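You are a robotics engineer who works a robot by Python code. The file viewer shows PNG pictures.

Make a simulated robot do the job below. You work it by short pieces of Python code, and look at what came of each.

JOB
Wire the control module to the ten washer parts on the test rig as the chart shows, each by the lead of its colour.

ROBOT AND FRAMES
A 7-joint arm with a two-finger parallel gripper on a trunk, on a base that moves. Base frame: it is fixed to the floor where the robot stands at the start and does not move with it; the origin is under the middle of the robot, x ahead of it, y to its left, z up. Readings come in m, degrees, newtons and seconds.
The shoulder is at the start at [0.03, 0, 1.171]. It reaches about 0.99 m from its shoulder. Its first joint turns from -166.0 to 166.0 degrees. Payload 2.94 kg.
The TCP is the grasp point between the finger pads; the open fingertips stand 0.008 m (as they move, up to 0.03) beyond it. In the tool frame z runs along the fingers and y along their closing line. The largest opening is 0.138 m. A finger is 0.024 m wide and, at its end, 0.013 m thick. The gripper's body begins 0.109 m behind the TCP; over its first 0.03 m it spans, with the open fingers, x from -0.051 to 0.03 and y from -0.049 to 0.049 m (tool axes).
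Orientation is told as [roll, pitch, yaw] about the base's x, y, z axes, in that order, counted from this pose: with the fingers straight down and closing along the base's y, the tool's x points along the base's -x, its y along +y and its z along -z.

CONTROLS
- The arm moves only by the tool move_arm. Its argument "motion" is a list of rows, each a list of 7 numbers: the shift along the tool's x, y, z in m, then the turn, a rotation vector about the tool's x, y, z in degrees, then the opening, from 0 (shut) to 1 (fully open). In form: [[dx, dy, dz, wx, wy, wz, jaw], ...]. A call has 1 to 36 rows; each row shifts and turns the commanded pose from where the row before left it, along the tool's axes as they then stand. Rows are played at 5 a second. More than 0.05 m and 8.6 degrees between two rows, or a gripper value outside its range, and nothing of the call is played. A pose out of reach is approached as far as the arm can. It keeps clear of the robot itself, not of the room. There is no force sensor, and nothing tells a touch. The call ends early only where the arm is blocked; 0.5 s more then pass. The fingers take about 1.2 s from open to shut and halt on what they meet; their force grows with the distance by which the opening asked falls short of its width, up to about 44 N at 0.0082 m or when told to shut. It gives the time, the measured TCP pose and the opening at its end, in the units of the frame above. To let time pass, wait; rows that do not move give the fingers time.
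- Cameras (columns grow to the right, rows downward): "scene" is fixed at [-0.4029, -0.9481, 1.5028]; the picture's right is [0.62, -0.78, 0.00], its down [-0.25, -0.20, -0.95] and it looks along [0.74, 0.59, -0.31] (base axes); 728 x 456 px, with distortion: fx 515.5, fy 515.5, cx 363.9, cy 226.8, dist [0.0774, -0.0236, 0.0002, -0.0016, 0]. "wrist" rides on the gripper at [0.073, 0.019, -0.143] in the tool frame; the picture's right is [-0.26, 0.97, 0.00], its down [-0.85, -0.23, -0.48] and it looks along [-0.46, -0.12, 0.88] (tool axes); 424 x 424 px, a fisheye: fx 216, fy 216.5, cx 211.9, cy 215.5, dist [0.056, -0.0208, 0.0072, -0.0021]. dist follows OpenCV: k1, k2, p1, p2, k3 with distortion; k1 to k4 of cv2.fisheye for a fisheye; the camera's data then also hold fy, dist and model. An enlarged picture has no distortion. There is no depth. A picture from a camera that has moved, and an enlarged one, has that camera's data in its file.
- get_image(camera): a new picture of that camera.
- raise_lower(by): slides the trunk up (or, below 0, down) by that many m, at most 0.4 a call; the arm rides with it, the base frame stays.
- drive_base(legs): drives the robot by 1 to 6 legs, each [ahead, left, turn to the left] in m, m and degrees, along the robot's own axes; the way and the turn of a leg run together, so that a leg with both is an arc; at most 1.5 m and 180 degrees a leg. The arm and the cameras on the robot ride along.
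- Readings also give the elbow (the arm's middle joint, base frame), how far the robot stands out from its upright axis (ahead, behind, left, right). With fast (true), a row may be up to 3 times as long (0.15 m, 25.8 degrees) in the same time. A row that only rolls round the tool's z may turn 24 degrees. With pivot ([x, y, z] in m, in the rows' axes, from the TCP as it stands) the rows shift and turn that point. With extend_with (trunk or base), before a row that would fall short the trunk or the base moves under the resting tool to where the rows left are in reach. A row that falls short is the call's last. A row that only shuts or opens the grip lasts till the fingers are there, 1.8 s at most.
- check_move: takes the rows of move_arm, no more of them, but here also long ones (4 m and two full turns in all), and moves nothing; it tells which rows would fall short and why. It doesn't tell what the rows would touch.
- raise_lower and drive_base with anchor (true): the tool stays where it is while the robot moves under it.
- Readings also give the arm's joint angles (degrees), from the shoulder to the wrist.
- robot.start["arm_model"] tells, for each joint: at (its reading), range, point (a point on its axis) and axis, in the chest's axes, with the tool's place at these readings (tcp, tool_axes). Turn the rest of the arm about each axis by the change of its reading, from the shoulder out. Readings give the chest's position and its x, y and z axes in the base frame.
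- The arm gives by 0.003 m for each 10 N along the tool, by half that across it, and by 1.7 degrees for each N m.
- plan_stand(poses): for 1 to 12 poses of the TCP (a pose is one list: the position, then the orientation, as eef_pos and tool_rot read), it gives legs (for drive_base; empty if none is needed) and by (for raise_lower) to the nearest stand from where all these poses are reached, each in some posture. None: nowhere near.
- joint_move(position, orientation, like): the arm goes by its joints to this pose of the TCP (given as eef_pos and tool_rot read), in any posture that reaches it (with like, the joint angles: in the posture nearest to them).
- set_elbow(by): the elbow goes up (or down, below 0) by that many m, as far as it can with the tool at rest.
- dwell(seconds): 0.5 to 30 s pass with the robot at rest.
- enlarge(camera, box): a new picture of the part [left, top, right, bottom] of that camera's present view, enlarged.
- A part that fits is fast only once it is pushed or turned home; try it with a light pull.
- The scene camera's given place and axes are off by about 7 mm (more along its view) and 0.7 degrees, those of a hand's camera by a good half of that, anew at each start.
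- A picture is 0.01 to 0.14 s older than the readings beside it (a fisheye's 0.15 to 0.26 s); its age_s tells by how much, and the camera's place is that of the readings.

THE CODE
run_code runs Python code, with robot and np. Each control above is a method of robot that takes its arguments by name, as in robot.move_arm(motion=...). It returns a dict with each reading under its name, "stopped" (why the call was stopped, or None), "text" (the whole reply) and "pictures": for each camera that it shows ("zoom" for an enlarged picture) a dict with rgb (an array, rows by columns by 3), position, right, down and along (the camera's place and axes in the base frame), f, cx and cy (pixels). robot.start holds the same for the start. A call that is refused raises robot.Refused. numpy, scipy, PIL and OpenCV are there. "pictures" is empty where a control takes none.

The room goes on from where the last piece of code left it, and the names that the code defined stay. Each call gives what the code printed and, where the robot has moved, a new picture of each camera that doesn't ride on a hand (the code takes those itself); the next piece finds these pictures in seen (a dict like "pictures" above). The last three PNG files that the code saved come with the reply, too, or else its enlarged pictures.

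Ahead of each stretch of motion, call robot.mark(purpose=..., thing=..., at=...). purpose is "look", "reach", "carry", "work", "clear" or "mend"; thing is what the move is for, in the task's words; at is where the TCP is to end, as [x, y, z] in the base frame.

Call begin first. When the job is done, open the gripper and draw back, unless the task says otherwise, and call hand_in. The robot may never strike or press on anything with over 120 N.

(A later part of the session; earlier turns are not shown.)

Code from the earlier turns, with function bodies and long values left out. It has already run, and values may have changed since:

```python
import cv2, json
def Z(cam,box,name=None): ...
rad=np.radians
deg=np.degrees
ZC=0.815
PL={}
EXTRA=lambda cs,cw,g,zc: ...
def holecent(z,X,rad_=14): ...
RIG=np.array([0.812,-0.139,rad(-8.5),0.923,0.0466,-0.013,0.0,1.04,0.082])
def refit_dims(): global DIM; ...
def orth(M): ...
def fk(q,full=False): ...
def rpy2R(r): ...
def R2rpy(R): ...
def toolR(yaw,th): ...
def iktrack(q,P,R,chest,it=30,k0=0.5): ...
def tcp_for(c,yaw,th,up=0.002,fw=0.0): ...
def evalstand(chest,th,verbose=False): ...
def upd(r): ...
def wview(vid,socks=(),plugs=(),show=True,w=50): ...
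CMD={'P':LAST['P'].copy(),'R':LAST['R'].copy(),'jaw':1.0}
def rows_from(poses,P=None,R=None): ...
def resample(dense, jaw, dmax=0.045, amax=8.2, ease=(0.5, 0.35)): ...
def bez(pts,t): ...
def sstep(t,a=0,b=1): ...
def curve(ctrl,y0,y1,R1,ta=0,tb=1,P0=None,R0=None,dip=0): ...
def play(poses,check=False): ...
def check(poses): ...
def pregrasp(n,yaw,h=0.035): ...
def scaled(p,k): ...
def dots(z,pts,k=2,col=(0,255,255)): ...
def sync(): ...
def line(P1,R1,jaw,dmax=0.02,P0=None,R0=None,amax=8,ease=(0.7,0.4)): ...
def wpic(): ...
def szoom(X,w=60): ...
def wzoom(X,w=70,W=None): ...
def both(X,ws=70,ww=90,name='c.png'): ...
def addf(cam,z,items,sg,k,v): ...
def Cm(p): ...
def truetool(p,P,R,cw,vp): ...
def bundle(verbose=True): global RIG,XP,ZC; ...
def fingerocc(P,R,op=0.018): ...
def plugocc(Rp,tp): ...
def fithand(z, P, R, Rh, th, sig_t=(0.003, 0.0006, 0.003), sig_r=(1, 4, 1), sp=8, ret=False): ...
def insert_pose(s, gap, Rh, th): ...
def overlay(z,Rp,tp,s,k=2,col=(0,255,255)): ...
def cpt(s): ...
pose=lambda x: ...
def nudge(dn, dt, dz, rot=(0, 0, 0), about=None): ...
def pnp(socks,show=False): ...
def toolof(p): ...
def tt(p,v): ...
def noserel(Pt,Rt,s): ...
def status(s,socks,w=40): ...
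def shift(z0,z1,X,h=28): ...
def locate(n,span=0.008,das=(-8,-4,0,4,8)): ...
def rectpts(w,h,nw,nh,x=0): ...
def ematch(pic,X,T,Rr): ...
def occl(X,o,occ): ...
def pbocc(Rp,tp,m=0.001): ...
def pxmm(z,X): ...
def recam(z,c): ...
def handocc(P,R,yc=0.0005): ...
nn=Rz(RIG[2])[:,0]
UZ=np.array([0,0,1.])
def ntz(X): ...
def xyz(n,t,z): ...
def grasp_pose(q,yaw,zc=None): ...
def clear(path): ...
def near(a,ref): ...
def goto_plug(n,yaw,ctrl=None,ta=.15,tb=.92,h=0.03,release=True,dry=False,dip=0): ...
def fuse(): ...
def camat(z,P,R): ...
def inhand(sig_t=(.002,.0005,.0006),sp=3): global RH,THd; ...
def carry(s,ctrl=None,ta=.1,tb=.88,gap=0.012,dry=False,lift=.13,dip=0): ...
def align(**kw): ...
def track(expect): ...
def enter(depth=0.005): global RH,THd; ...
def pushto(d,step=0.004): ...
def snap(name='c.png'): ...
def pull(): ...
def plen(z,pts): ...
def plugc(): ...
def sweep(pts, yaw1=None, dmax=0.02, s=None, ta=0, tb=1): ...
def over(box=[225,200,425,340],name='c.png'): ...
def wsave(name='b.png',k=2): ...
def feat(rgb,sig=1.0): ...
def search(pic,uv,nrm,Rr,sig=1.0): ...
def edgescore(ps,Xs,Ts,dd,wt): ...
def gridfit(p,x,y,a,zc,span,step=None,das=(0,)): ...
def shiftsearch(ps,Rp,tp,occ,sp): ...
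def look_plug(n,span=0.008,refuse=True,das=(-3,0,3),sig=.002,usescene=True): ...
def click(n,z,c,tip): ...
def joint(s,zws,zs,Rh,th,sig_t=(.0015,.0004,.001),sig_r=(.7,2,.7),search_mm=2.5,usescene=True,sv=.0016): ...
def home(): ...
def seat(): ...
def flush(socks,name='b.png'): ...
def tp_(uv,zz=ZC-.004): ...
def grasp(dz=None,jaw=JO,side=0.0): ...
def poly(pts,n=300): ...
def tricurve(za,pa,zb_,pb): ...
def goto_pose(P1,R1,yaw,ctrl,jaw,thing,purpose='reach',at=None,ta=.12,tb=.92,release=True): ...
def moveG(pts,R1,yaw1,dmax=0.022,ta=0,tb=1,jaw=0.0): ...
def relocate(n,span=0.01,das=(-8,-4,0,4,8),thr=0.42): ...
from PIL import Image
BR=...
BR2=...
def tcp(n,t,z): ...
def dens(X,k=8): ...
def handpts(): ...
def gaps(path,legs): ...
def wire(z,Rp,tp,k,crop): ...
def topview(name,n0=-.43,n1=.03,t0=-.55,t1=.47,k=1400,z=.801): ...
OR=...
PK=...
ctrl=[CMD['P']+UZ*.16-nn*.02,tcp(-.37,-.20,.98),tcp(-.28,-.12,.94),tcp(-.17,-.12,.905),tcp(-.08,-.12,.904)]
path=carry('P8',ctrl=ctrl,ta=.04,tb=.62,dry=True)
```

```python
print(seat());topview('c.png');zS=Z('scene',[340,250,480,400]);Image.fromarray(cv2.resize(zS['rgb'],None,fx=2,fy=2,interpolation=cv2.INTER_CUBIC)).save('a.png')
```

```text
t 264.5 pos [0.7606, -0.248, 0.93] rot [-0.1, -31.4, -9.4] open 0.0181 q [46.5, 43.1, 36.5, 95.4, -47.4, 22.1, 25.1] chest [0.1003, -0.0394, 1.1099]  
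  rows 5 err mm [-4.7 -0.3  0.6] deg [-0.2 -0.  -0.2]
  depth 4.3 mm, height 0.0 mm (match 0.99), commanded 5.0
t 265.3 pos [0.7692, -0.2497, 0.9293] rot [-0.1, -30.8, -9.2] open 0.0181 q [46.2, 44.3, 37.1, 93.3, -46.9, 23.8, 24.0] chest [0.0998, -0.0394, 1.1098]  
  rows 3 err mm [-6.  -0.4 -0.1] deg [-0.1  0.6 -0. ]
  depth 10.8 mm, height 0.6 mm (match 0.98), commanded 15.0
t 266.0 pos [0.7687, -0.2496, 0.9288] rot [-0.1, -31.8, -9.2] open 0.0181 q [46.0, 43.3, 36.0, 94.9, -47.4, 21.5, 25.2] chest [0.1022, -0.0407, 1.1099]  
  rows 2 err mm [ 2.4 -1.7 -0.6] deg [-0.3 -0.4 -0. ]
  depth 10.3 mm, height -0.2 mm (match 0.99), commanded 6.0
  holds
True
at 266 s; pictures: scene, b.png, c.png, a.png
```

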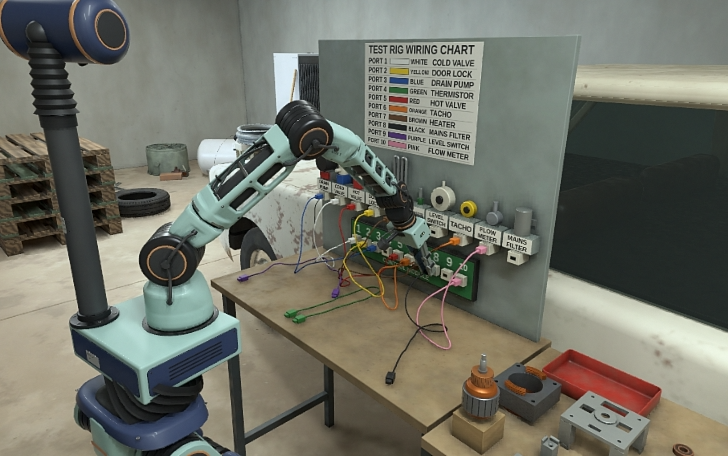

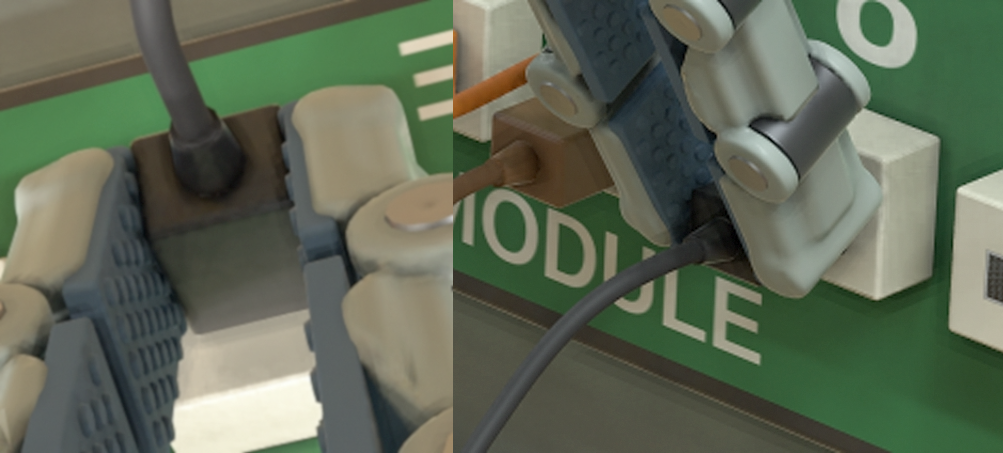

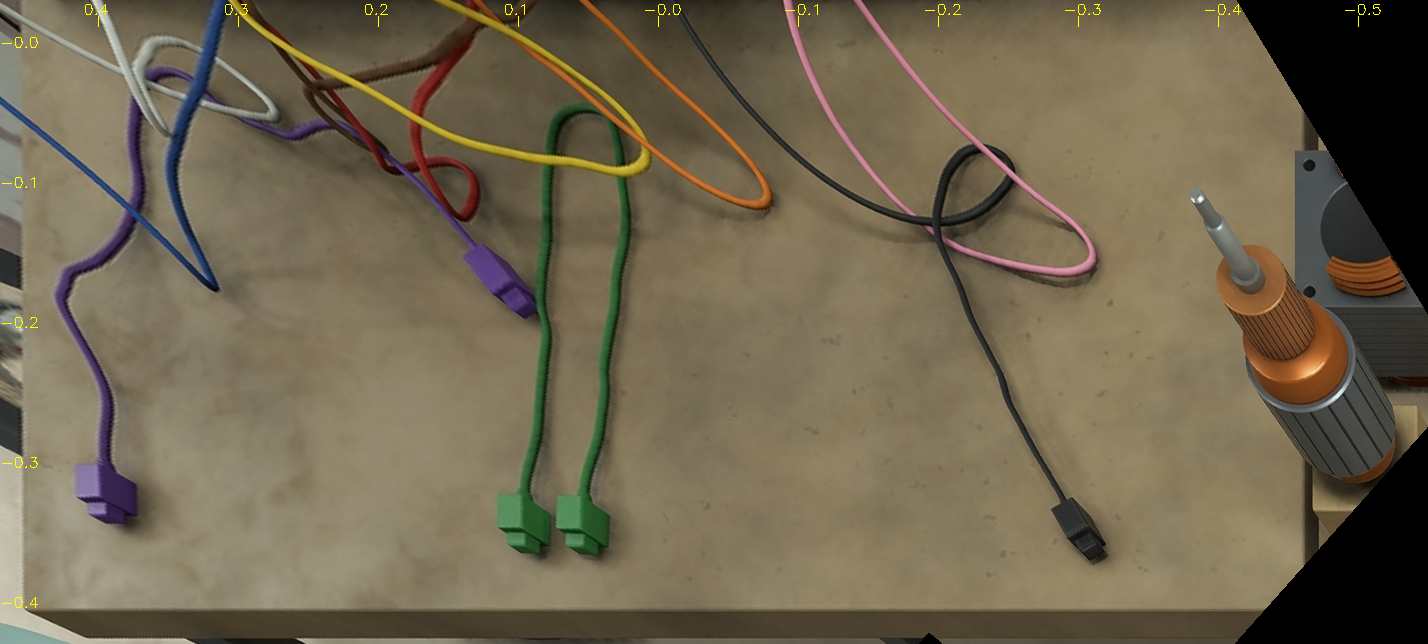

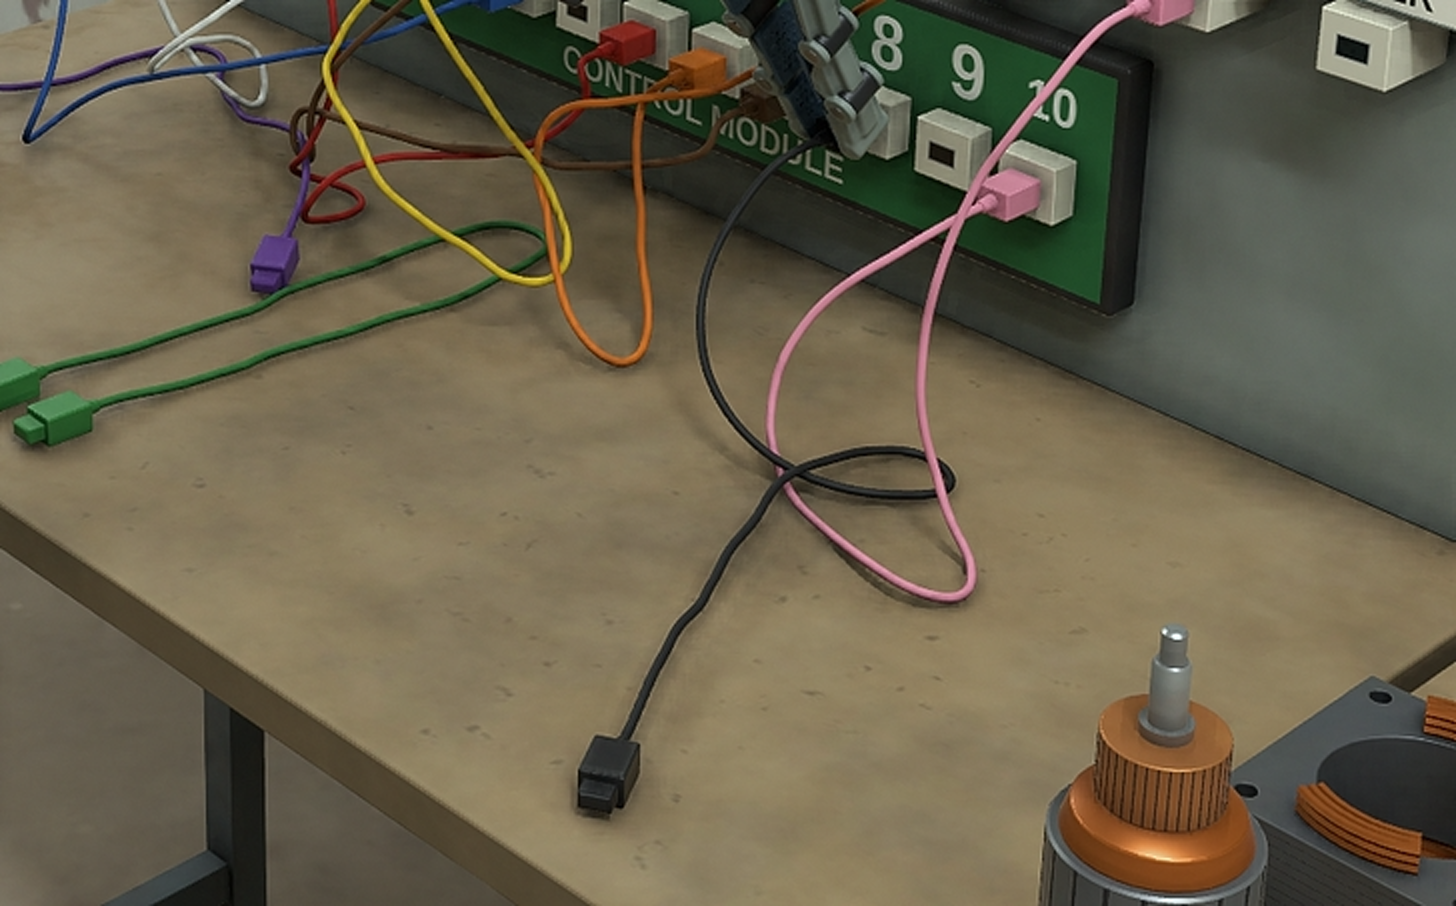

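```python
PL['black2']=np.r_[xyz(-.352,-.304,0)[:2],RIG[2]+rad(-152)];relocate('black2',0.012,(-16,-12,-8,-4,0,4,8,12,16));print(np.round(ntz(np.r_[PL['black2'][:2],ZC]),3),deg(PL['black2'][2]-RIG[2]))
Pg,_=grasp_pose(PL['black2'],PL['black2'][2])
ctrl=[tcp(-.14,-.12,.935),tcp(-.27,-.15,.96),tcp(-.36,-.27,.95),Pg+UZ*.10]
path=goto_plug('black2',near(PL['black2'][2],rad(-160)),ctrl=ctrl,ta=.18,dry=True);gaps(path[::2],{'orange':OR,'pink':PK[:7]})
```

```text
black2 moved mm [ 0.3 -1.7] deg 1.6 score 0.7
[-0.351 -0.306  0.806] -150.41830981130627
27 rows
max n, min z {'wrist': (np.float64(-0.111), np.float64(1.033)), 'body': (np.float64(-0.032), np.float64(0.926)), 'cam': (np.float64(-0.152), np.float64(0.923)), 'tip': (np.float64(0.006), np.float64(0.821))}
check: every row is in reach
[-0.011 -0.118  0.903] {'orange': 14, 'pink': 123}
[-0.023 -0.119  0.921] {'orange': 16, 'pink': 129}
[-0.08  -0.122  0.929] {'orange': 3, 'pink': 125}
[-0.141 -0.136  0.936] {'orange': 15, 'pink': 120}
[-0.185 -0.156  0.941] {'orange': 57, 'pink': 118}
[-0.226 -0.18   0.943] {'orange': 102, 'pink': 120}
[-0.263 -0.206  0.942] {'orange': 145, 'pink': 135}
[-0.295 -0.231  0.939] {'orange': 175, 'pink': 153}
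[-0.319 -0.255  0.931] {'orange': 186, 'pink': 167}
[-0.337 -0.275  0.92 ] {'orange': 159, 'pink': 178}
[-0.347 -0.29   0.906] {'orange': 133, 'pink': 169}
[-0.351 -0.299  0.887] {'orange': 102, 'pink': 126}
[-0.351 -0.302  0.865] {'orange': 98, 'pink': 77}
[-0.347 -0.302  0.836] {'orange': 99, 'pink': 61}
at 266 s; pictures: scene, b.png
```

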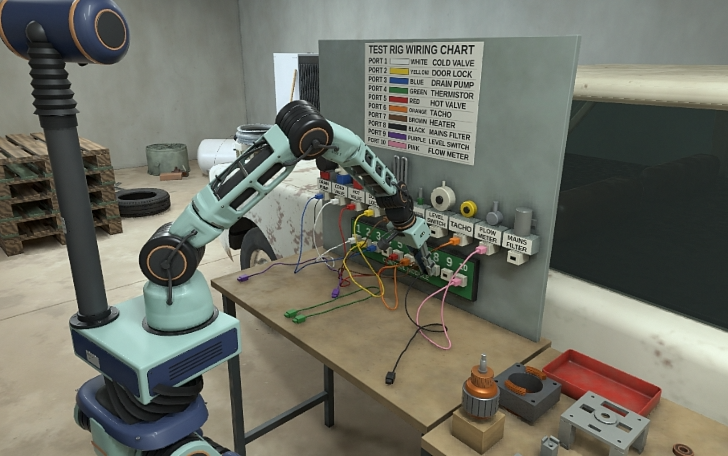

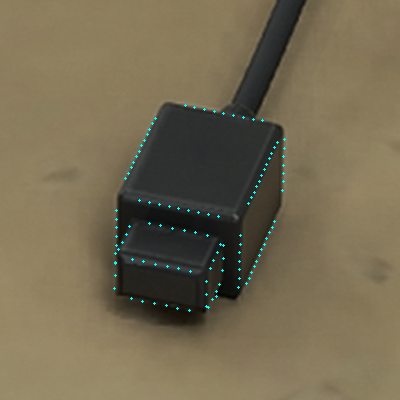

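```python
goto_plug('black2',near(PL['black2'][2],rad(-160)),ctrl=ctrl,ta=.18)
look_plug('black2')
```

```text
27 rows
max n, min z {'wrist': (np.float64(-0.111), np.float64(1.033)), 'body': (np.float64(-0.032), np.float64(0.926)), 'cam': (np.float64(-0.152), np.float64(0.923)), 'tip': (np.float64(0.006), np.float64(0.821))}
check: every row is in reach
t 267.3 pos [0.7533, -0.2468, 0.9482] rot [0.3, -31.6, -9.5] open 0.0308 q [48.8, 40.6, 38.6, 97.2, -45.3, 22.8, 23.5] chest [0.1018, -0.0404, 1.1099]  
  rows 3 err mm [-1.7 -0.7  0.1] deg [ 0.1 -0.3 -0.1]
t 272.6 pos [0.4399, -0.3724, 0.8626] rot [0.4, -32.0, -160.3] open 0.0308 q [27.6, 44.9, -6.6, 96.0, -23.5, 61.5, 142.5] chest [0.1008, -0.0402, 1.111]  
  rows 24 err mm [-1.2 -0.8 -0. ] deg [-0.3 -0.1 -0.4]
fuse: cmd [0.3 0.4 0. ] read [-0.9 -0.4  0. ] pic [ 0.5 -0.1 -0. ]
black2 wrist - scene mm [-3.3  0.3] deg -0.5 score 0.64
  free-height fit: offset mm [-1.   0.  -1.9] yaw -159.9
at 273 s; pictures: scene, c.png
```

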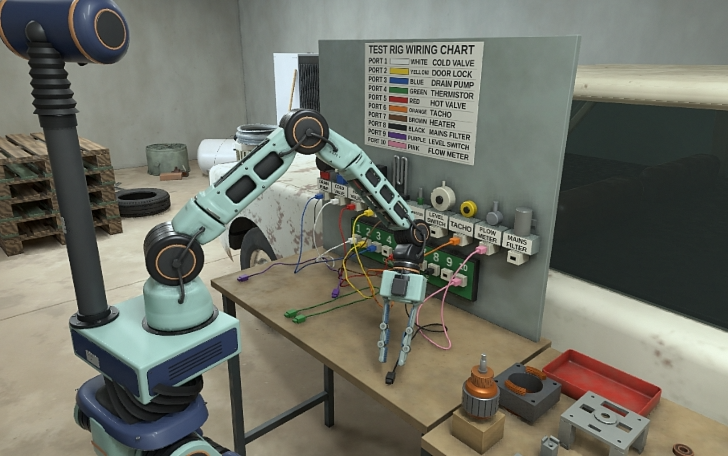

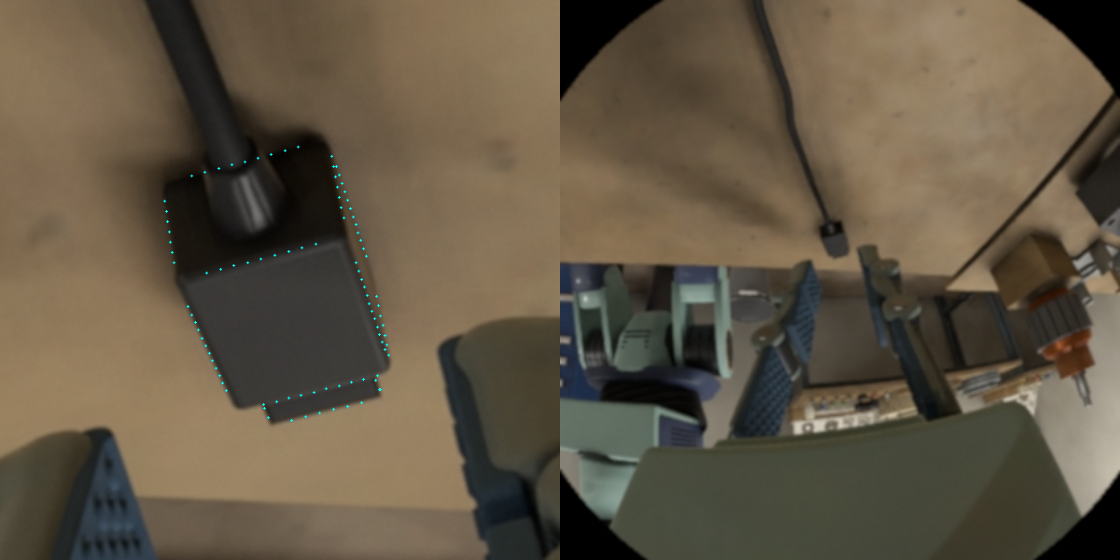

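```python
grasp()
ctrl=[CMD['P']+UZ*.14-nn*.01,tcp(-.38,-.37,1.03),tcp(-.22,-.40,1.05),tcp(-.10,-.378,1.028)]
J=carry('U10',ctrl=ctrl,ta=.05,tb=.72);over([350,200,550,400],'a.png')
```

```text
grasp dz -1.0
t 274.3 pos [0.4336, -0.3747, 0.8313] rot [-0.2, -32.1, -159.9] open 0.018 q [27.7, 48.5, -7.2, 95.9, -23.4, 58.4, 142.8] chest [0.1009, -0.0403, 1.111]  
  rows 4 err mm [-2.  -0.8 -0.3] deg [ 0.1  0.2 -0.1]
in hand [ 17.4   0.1 -26.3] [-0.1  0.3  0.1]
25 rows -160 -> -9
max n, min z {'wrist': (np.float64(-0.145), np.float64(1.016)), 'body': (np.float64(-0.064), np.float64(0.908)), 'cam': (np.float64(-0.167), np.float64(0.905)), 'tip': (np.float64(-0.025), np.float64(0.803))}
check: every row is in reach
t 279.9 pos [0.6943, -0.4985, 1.0513] rot [0.2, -32.3, -9.4] open 0.0184 q [63.1, 44.1, 30.8, 67.7, -3.7, 45.3, -33.7] chest [0.1009, -0.0403, 1.1105]  
  rows 25 err mm [-0.   0.1  1. ] deg [ 0.  -0.   0.1]
  scene shift mm [-0.25  0.25]
U10 nose mm [-13.93   0.33   1.4 ] ang [ 0.1 -1.2 -0.1] | v [ 0.5  0.2 -2.3] [-0.25  0.08  0.09] | hand [ 0.2 -0.3 -0.4] [ 0.1 -0.9 -0.1] n [('s', 18), ('s', 18), ('p', 29), ('q', 16)]
  true-cmd [-2.2  0.7  1.3] in hand [ 17.5  -0.2 -26.7]
at 280 s; pictures: scene, b.png, c.png, a.png
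```

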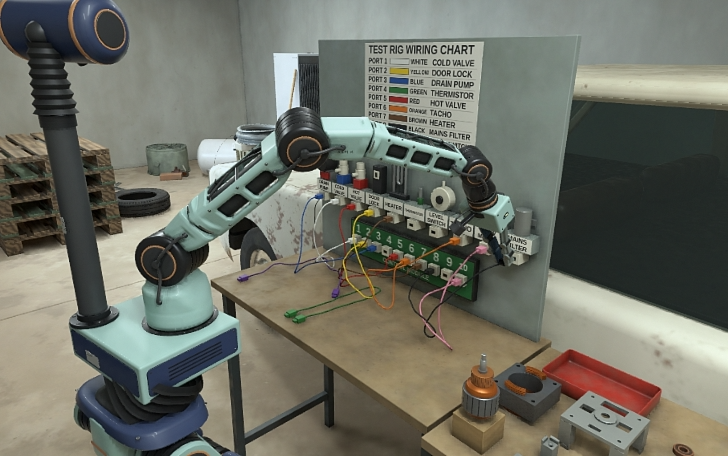

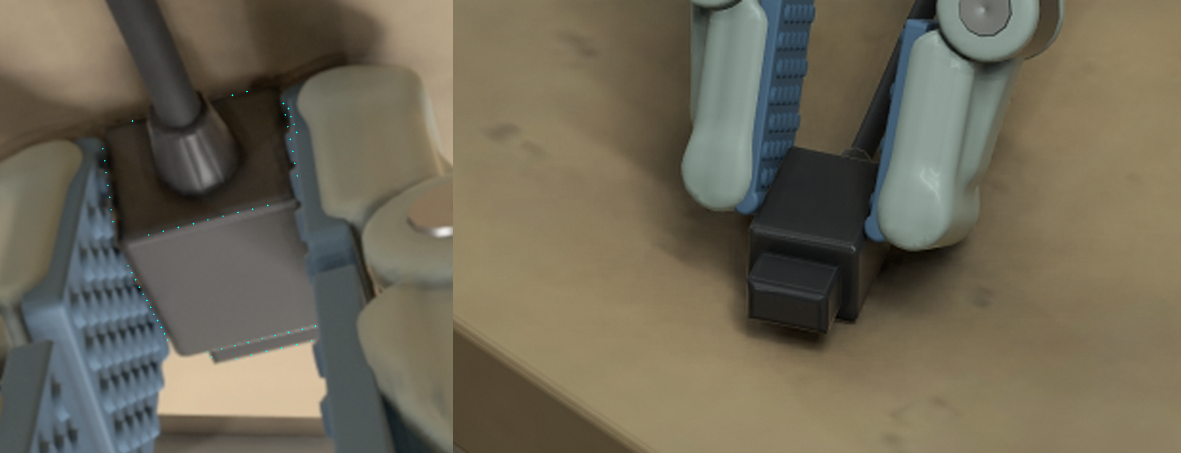

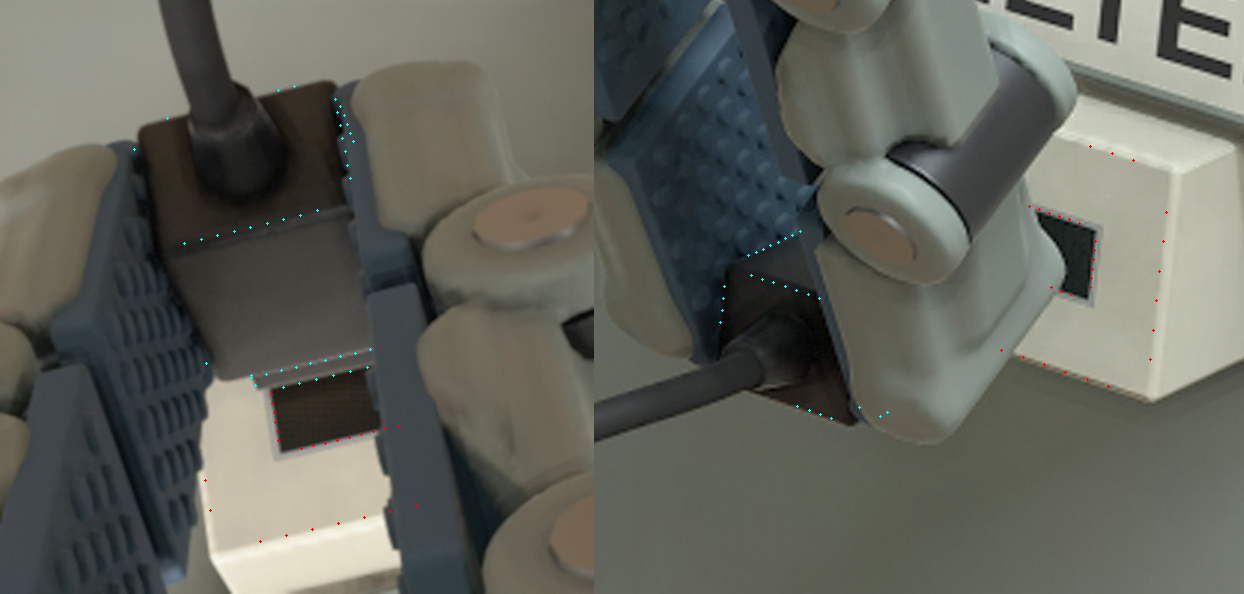

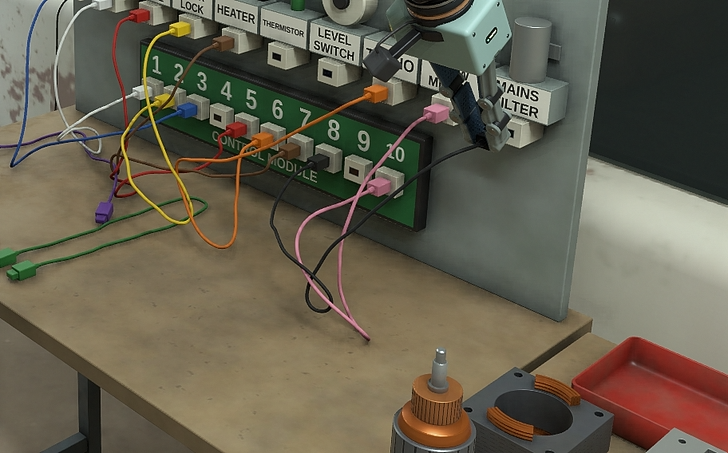

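```python
J=align(sig_t=(.0008,.00008,.0005),sig_r=(.4,1.2,.3),search_mm=0.3)
assert abs(J['e'][1])<.002 and abs(J['e'][2]-.0014)<.0008
print(seat());topview('c.png');zS=Z('scene',[230,190,430,330]);Image.fromarray(cv2.resize(zS['rgb'],None,fx=2,fy=2,interpolation=cv2.INTER_CUBIC)).save('a.png')
```

```text
scene shift mm [-0.25  0.5 ]
U10 nose mm [-13.63   0.59   1.23] ang [-0.1 -1.2 -0.1] | v [ 0.5  0.2 -2.2] [-0.24  0.1   0.08] | hand [ 0.3  0.  -0.5] [-0.1 -0.9 -0.1] n [('s', 18), ('s', 18), ('p', 37), ('q', 16)]
  true-cmd [-2.1  0.6  1.2] in hand [ 17.7   0.1 -26.8]
t 281.1 pos [0.7095, -0.5027, 1.0499] rot [0.8, -31.6, -9.6] open 0.0184 q [60.2, 47.2, 29.6, 61.6, -4.6, 48.6, -32.5] chest [0.1004, -0.04, 1.1105]  
  rows 5 err mm [-3.4 -0.4  0.4] deg [ 0.5 -0.   0.1]
  depth 2.8 mm, height 0.2 mm (match 0.99), commanded 5.0
t 282.0 pos [0.7168, -0.5021, 1.05] rot [0.4, -31.0, -9.4] open 0.0178 q [58.5, 48.7, 28.9, 58.2, -5.3, 50.5, -31.9] chest [0.1002, -0.04, 1.1106]  
  rows 3 err mm [-5.9  1.8  0.5] deg [0.2 0.6 0.1]
  depth 9.0 mm, height 1.1 mm (match 0.99), commanded 15.0
t 282.8 pos [0.7164, -0.5019, 1.0495] rot [0.4, -32.0, -9.6] open 0.0178 q [59.6, 47.5, 29.4, 60.9, -4.6, 48.2, -32.4] chest [0.1016, -0.0401, 1.1103]  
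  rows 2 err mm [ 2.5  0.5 -0. ] deg [ 0.1 -0.4 -0.1]
  depth 9.8 mm, height 0.4 mm (match 0.99), commanded 6.0
  holds
True
at 283 s; pictures: scene, b.png, c.png, a.png
```

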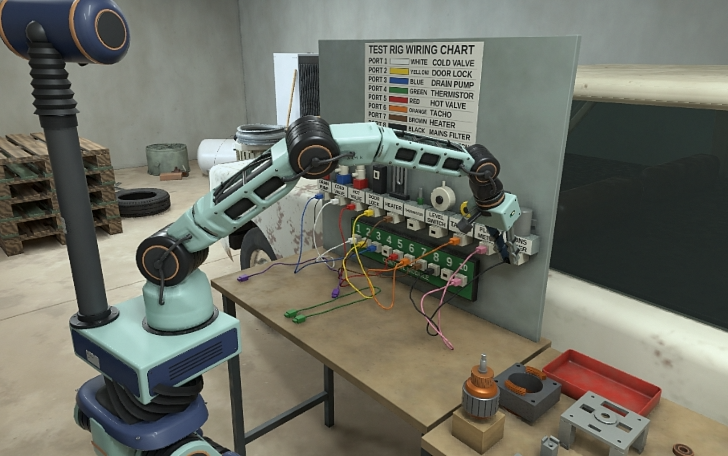

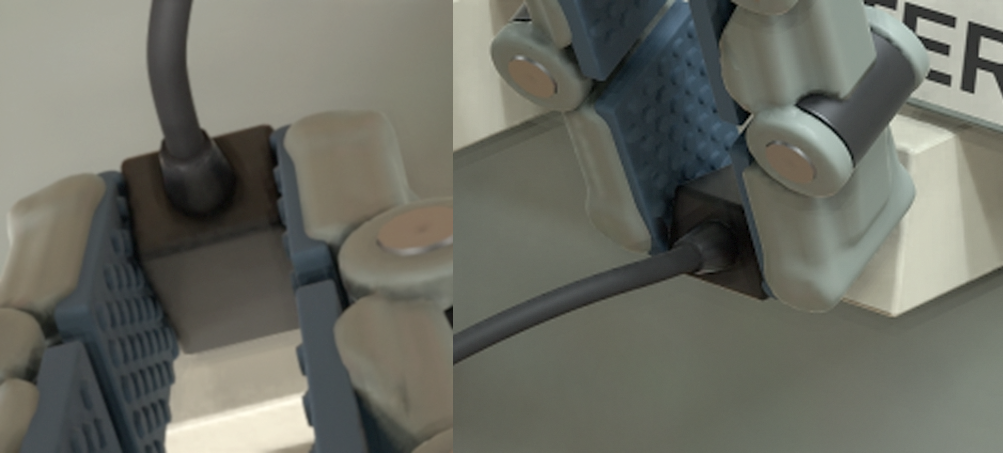

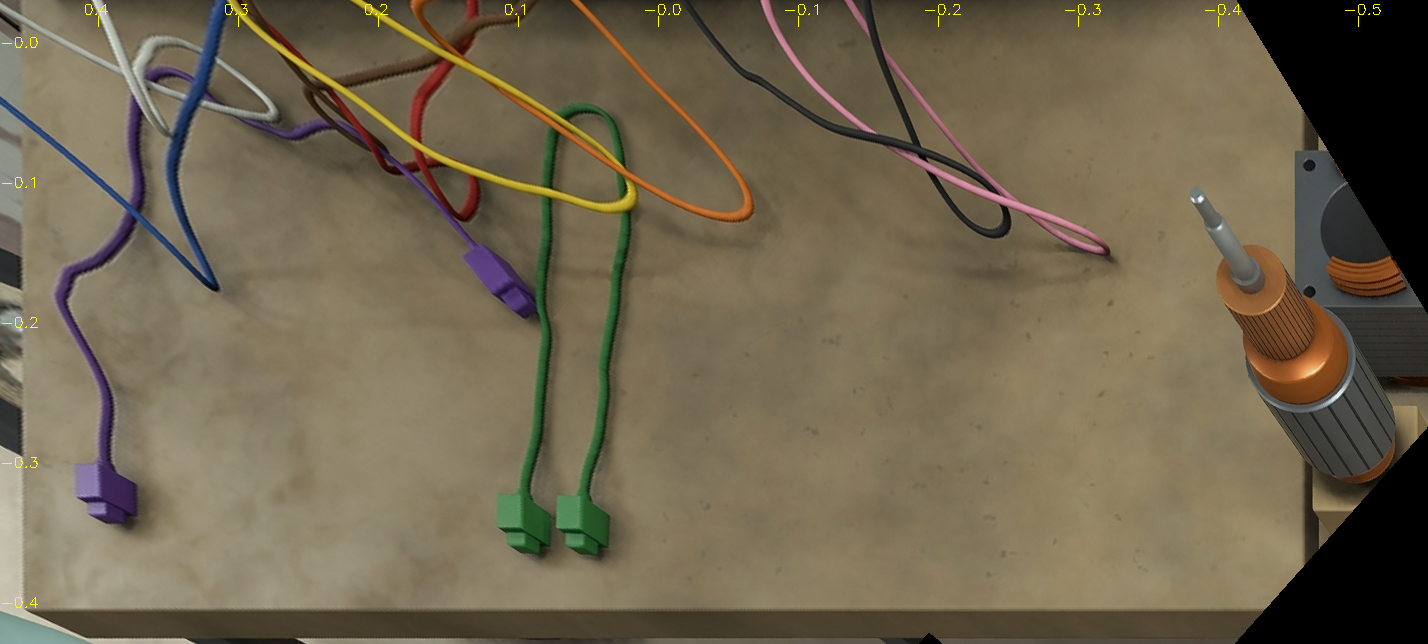

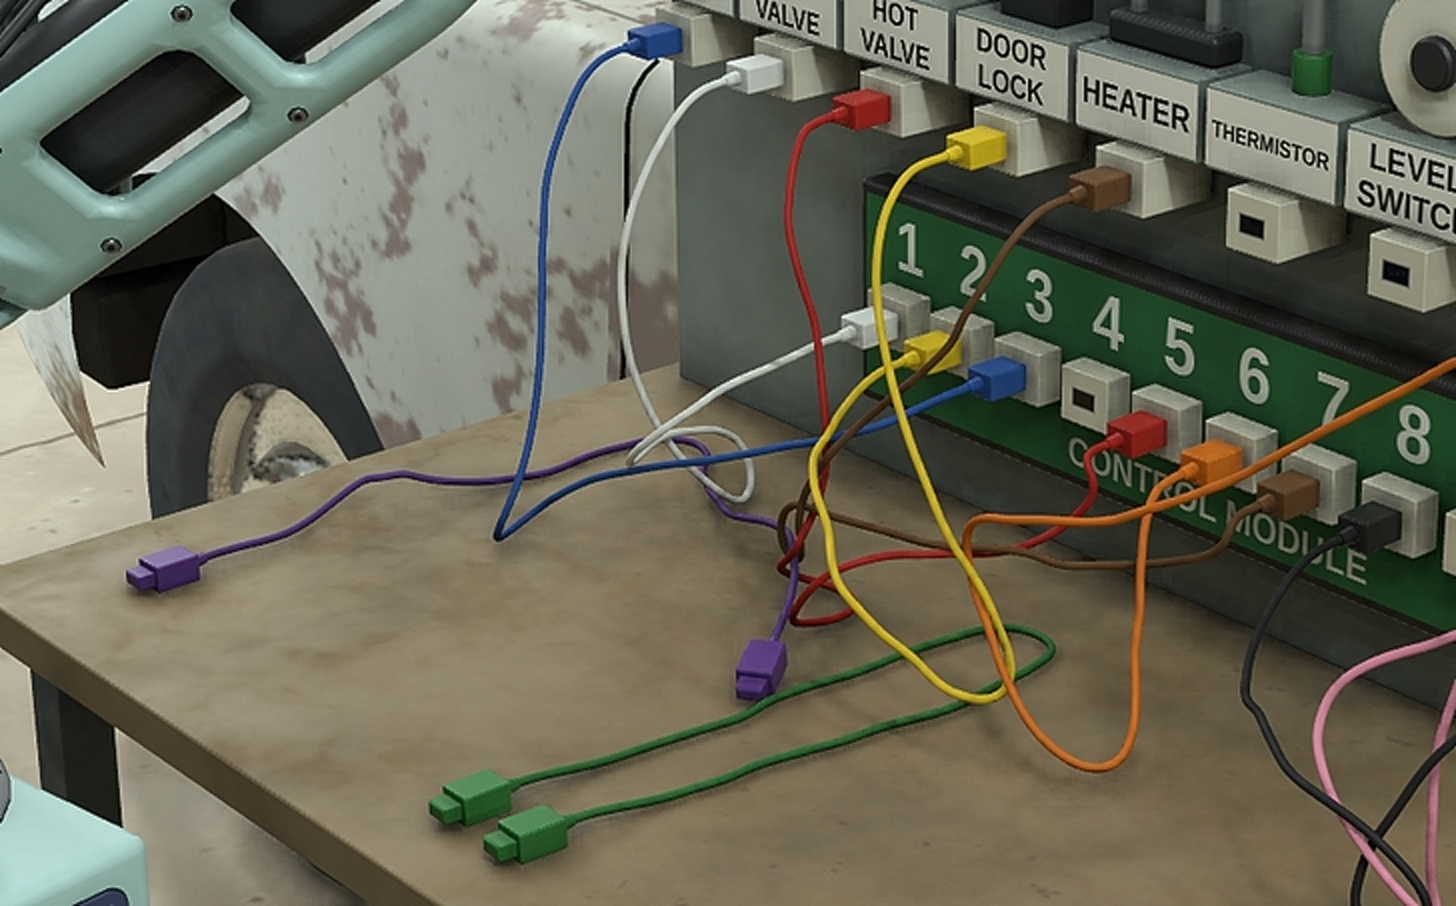

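```python
for n in('green1','green2'): relocate(n);print(np.round(ntz(np.r_[PL[n][:2],ZC]),3),deg(PL[n][2]))
YE=[xyz(*q) for q in[(-.046,.126,1.024),(-.075,.124,1.015),(-.10,.115,.99),(-.125,.095,.955),(-.145,.06,.91),(-.15,.02,.875),(-.17,-.01,.83)]]
Pg,_=grasp_pose(PL['green2'],PL['green2'][2])
ctrl=[tcp(-.14,-.37,1.10),tcp(-.36,-.20,1.10),tcp(-.40,.04,1.02),Pg+UZ*.11-nn*.03]
for ref in(-200,160):
    path=goto_plug('green2',near(PL['green2'][2],rad(ref)),ctrl=ctrl,ta=.12,dry=True)
gaps(path[::2],{'orange':OR,'pink':PK[:7],'yellow':YE})
```

```text
green1 moved mm [-0.1 -0.1] deg 0.7 score 0.71
[-0.347  0.088  0.806] 168.98647459845213
green2 moved mm [-0.  -0.2] deg 0.6 score 0.7
[-0.348  0.046  0.806] 167.52949552861529
31 rows
max n, min z {'wrist': (np.float64(-0.119), np.float64(1.033)), 'body': (np.float64(-0.043), np.float64(0.926)), 'cam': (np.float64(-0.145), np.float64(0.923)), 'tip': (np.float64(-0.005), np.float64(0.821))}
check: every row is in reach
30 rows
max n, min z {'wrist': (np.float64(-0.119), np.float64(1.033)), 'body': (np.float64(-0.043), np.float64(0.926)), 'cam': (np.float64(-0.145), np.float64(0.923)), 'tip': (np.float64(-0.005), np.float64(0.821))}
check: every row is in reach
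[-0.023 -0.378  1.023] {'orange': 143, 'pink': 62, 'yellow': 416}
[-0.034 -0.378  1.041] {'orange': 147, 'pink': 64, 'yellow': 421}
[-0.086 -0.363  1.062] {'orange': 143, 'pink': 72, 'yellow': 407}
[-0.14  -0.33   1.073] {'orange': 139, 'pink': 83, 'yellow': 381}
[-0.191 -0.285  1.076] {'orange': 138, 'pink': 116, 'yellow': 353}
[-0.24  -0.234  1.073] {'orange': 157, 'pink': 161, 'yellow': 318}
[-0.283 -0.18   1.064] {'orange': 183, 'pink': 203, 'yellow': 288}
[-0.32  -0.127  1.049] {'orange': 203, 'pink': 249, 'yellow': 269}
[-0.348 -0.077  1.029] {'orange': 211, 'pink': 276, 'yellow': 253}
[-0.367 -0.034  1.005] {'orange': 211, 'pink': 265, 'yellow': 235}
[-0.377  0.001  0.977] {'orange': 205, 'pink': 249, 'yellow': 222}
[-0.379  0.025  0.947] {'orange': 158, 'pink': 242, 'yellow': 200}
[-0.373  0.039  0.916] {'orange': 115, 'pink': 244, 'yellow': 156}
[-0.363  0.045  0.884] {'orange': 80, 'pink': 268, 'yellow': 96}
[-0.346  0.046  0.847] {'orange': 40, 'pink': 281, 'yellow': 49}
at 283 s; pictures: scene, b.png
```

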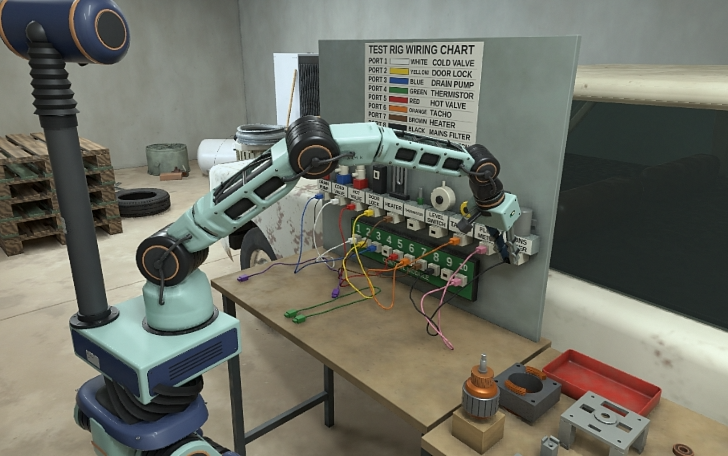

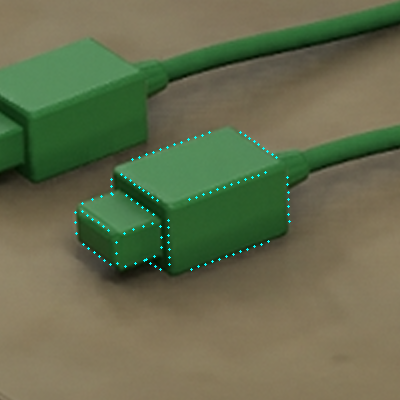

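```python
goto_plug('green2',near(PL['green2'][2],rad(160)),ctrl=ctrl,ta=.12)
look_plug('green2');flush(['P8','P10','U8','U9','U10'],'b.png')
```

```text
30 rows
max n, min z {'wrist': (np.float64(-0.119), np.float64(1.033)), 'body': (np.float64(-0.043), np.float64(0.926)), 'cam': (np.float64(-0.145), np.float64(0.923)), 'tip': (np.float64(-0.005), np.float64(0.821))}
check: every row is in reach
t 284.1 pos [0.7013, -0.5013, 1.069] rot [0.7, -31.6, -9.7] open 0.0309 q [61.2, 45.1, 30.0, 62.3, -3.7, 49.9, -32.8] chest [0.1012, -0.041, 1.1109]  
  rows 3 err mm [-1.2 -0.7  0.7] deg [ 0.4 -0.  -0. ]
t 290.0 pos [0.5014, -0.0409, 0.8637] rot [-0.1, -32.0, 167.8] open 0.0309 q [42.6, 60.6, 57.1, 99.2, -35.9, 79.3, -138.5] chest [0.1011, -0.0409, 1.1108]  
  rows 27 err mm [-1.5 -1.8  1.1] deg [ 0.1 -0.   0.2]
fuse: cmd [ 1.3  0.8 -0.4] read [-0.2 -1.1  0.7] pic [-1.1  0.3 -0.3]
green2 wrist - scene mm [-2.2 -0.1] deg -0.0 score 0.67
  free-height fit: offset mm [-0.7 -0.3 -1.2] yaw 167.7
P8 black n offset mm [ 0.3  -0.01 -0.31]
P10 pink n offset mm [-0.21 -0.   -0.05]
U8 orange n offset mm [-0.42  0.01  0.06]
U9 pink n offset mm [-0.21  0.   -0.  ]
U10 black n offset mm [-0.22  0.01  0.13]
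at 290 s; pictures: scene, c.png, b.png
```

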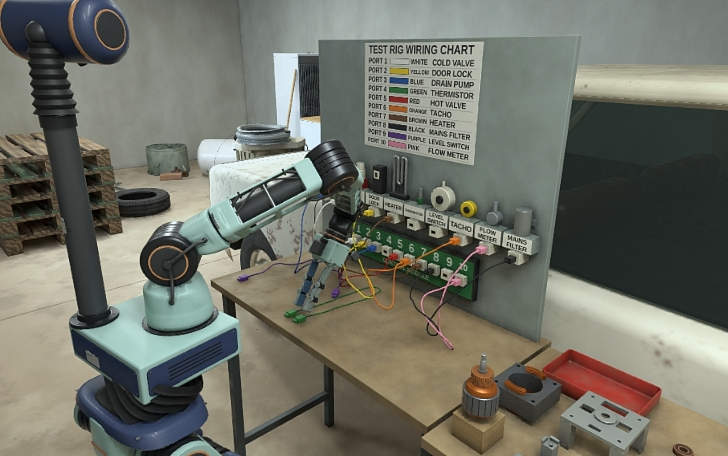

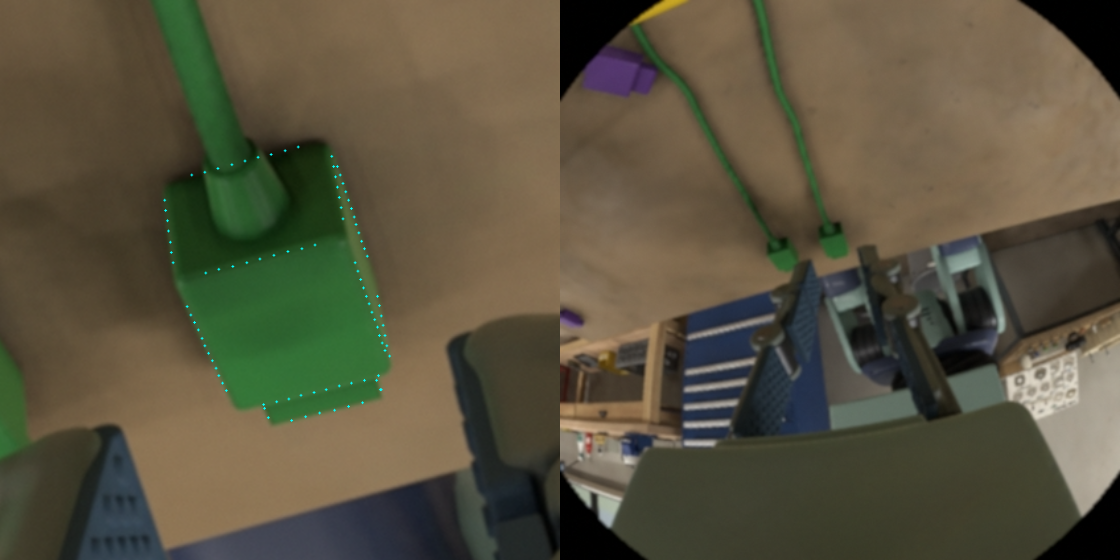

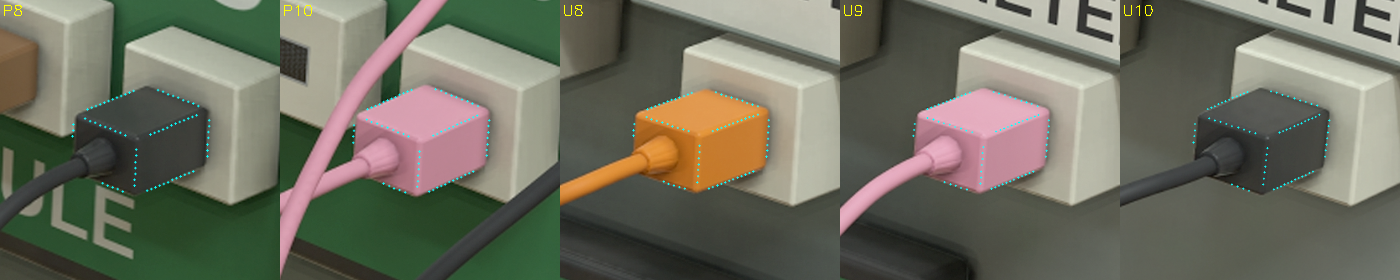

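```python
grasp()
c0=plugc()
sweep([c0+UZ*.12-nn*.02,xyz(-.40,.03,1.02),xyz(-.31,.0,1.02),xyz(-.21,.0,1.0)],yaw1=RIG[2],dmax=0.028,s='P4',ta=.06,tb=1.0)
W=wpic();zS=Z('scene',[300,190,440,330]);Image.fromarray(cv2.resize(zS['rgb'],None,fx=2,fy=2,interpolation=cv2.INTER_CUBIC)).save('c.png');wsave('a.png')
```

```text
grasp dz -0.7
t 291.6 pos [0.4957, -0.037, 0.8319] rot [-0.3, -32.1, 167.9] open 0.0177 q [41.6, 63.2, 54.8, 100.1, -37.9, 76.0, -137.9] chest [0.1011, -0.0409, 1.1108]  
  rows 4 err mm [-0.7  0.3 -0. ] deg [0.3 0.  0.1]
in hand [ 16.8  -0.  -27.1] [-0.4 -0.1  0.1]
24 rows
max n, min z {'wrist': (np.float64(-0.128), np.float64(1.016)), 'body': (np.float64(-0.199), np.float64(0.909)), 'cam': (np.float64(-0.154), np.float64(0.906)), 'tip': (np.float64(-0.191), np.float64(0.804))}
check: every row is in reach
t 297.0 pos [0.5895, -0.0978, 1.0275] rot [0.1, -32.0, -9.0] open 0.0186 q [141.2, -0.8, 134.6, 132.1, -2.6, 15.4, 4.7] chest [0.1011, -0.0409, 1.1114]  
  rows 24 err mm [-1.3  1.2  0.4] deg [ 0.1 -0.   0.3]
at 297 s; pictures: scene, b.png, c.png, a.png
```

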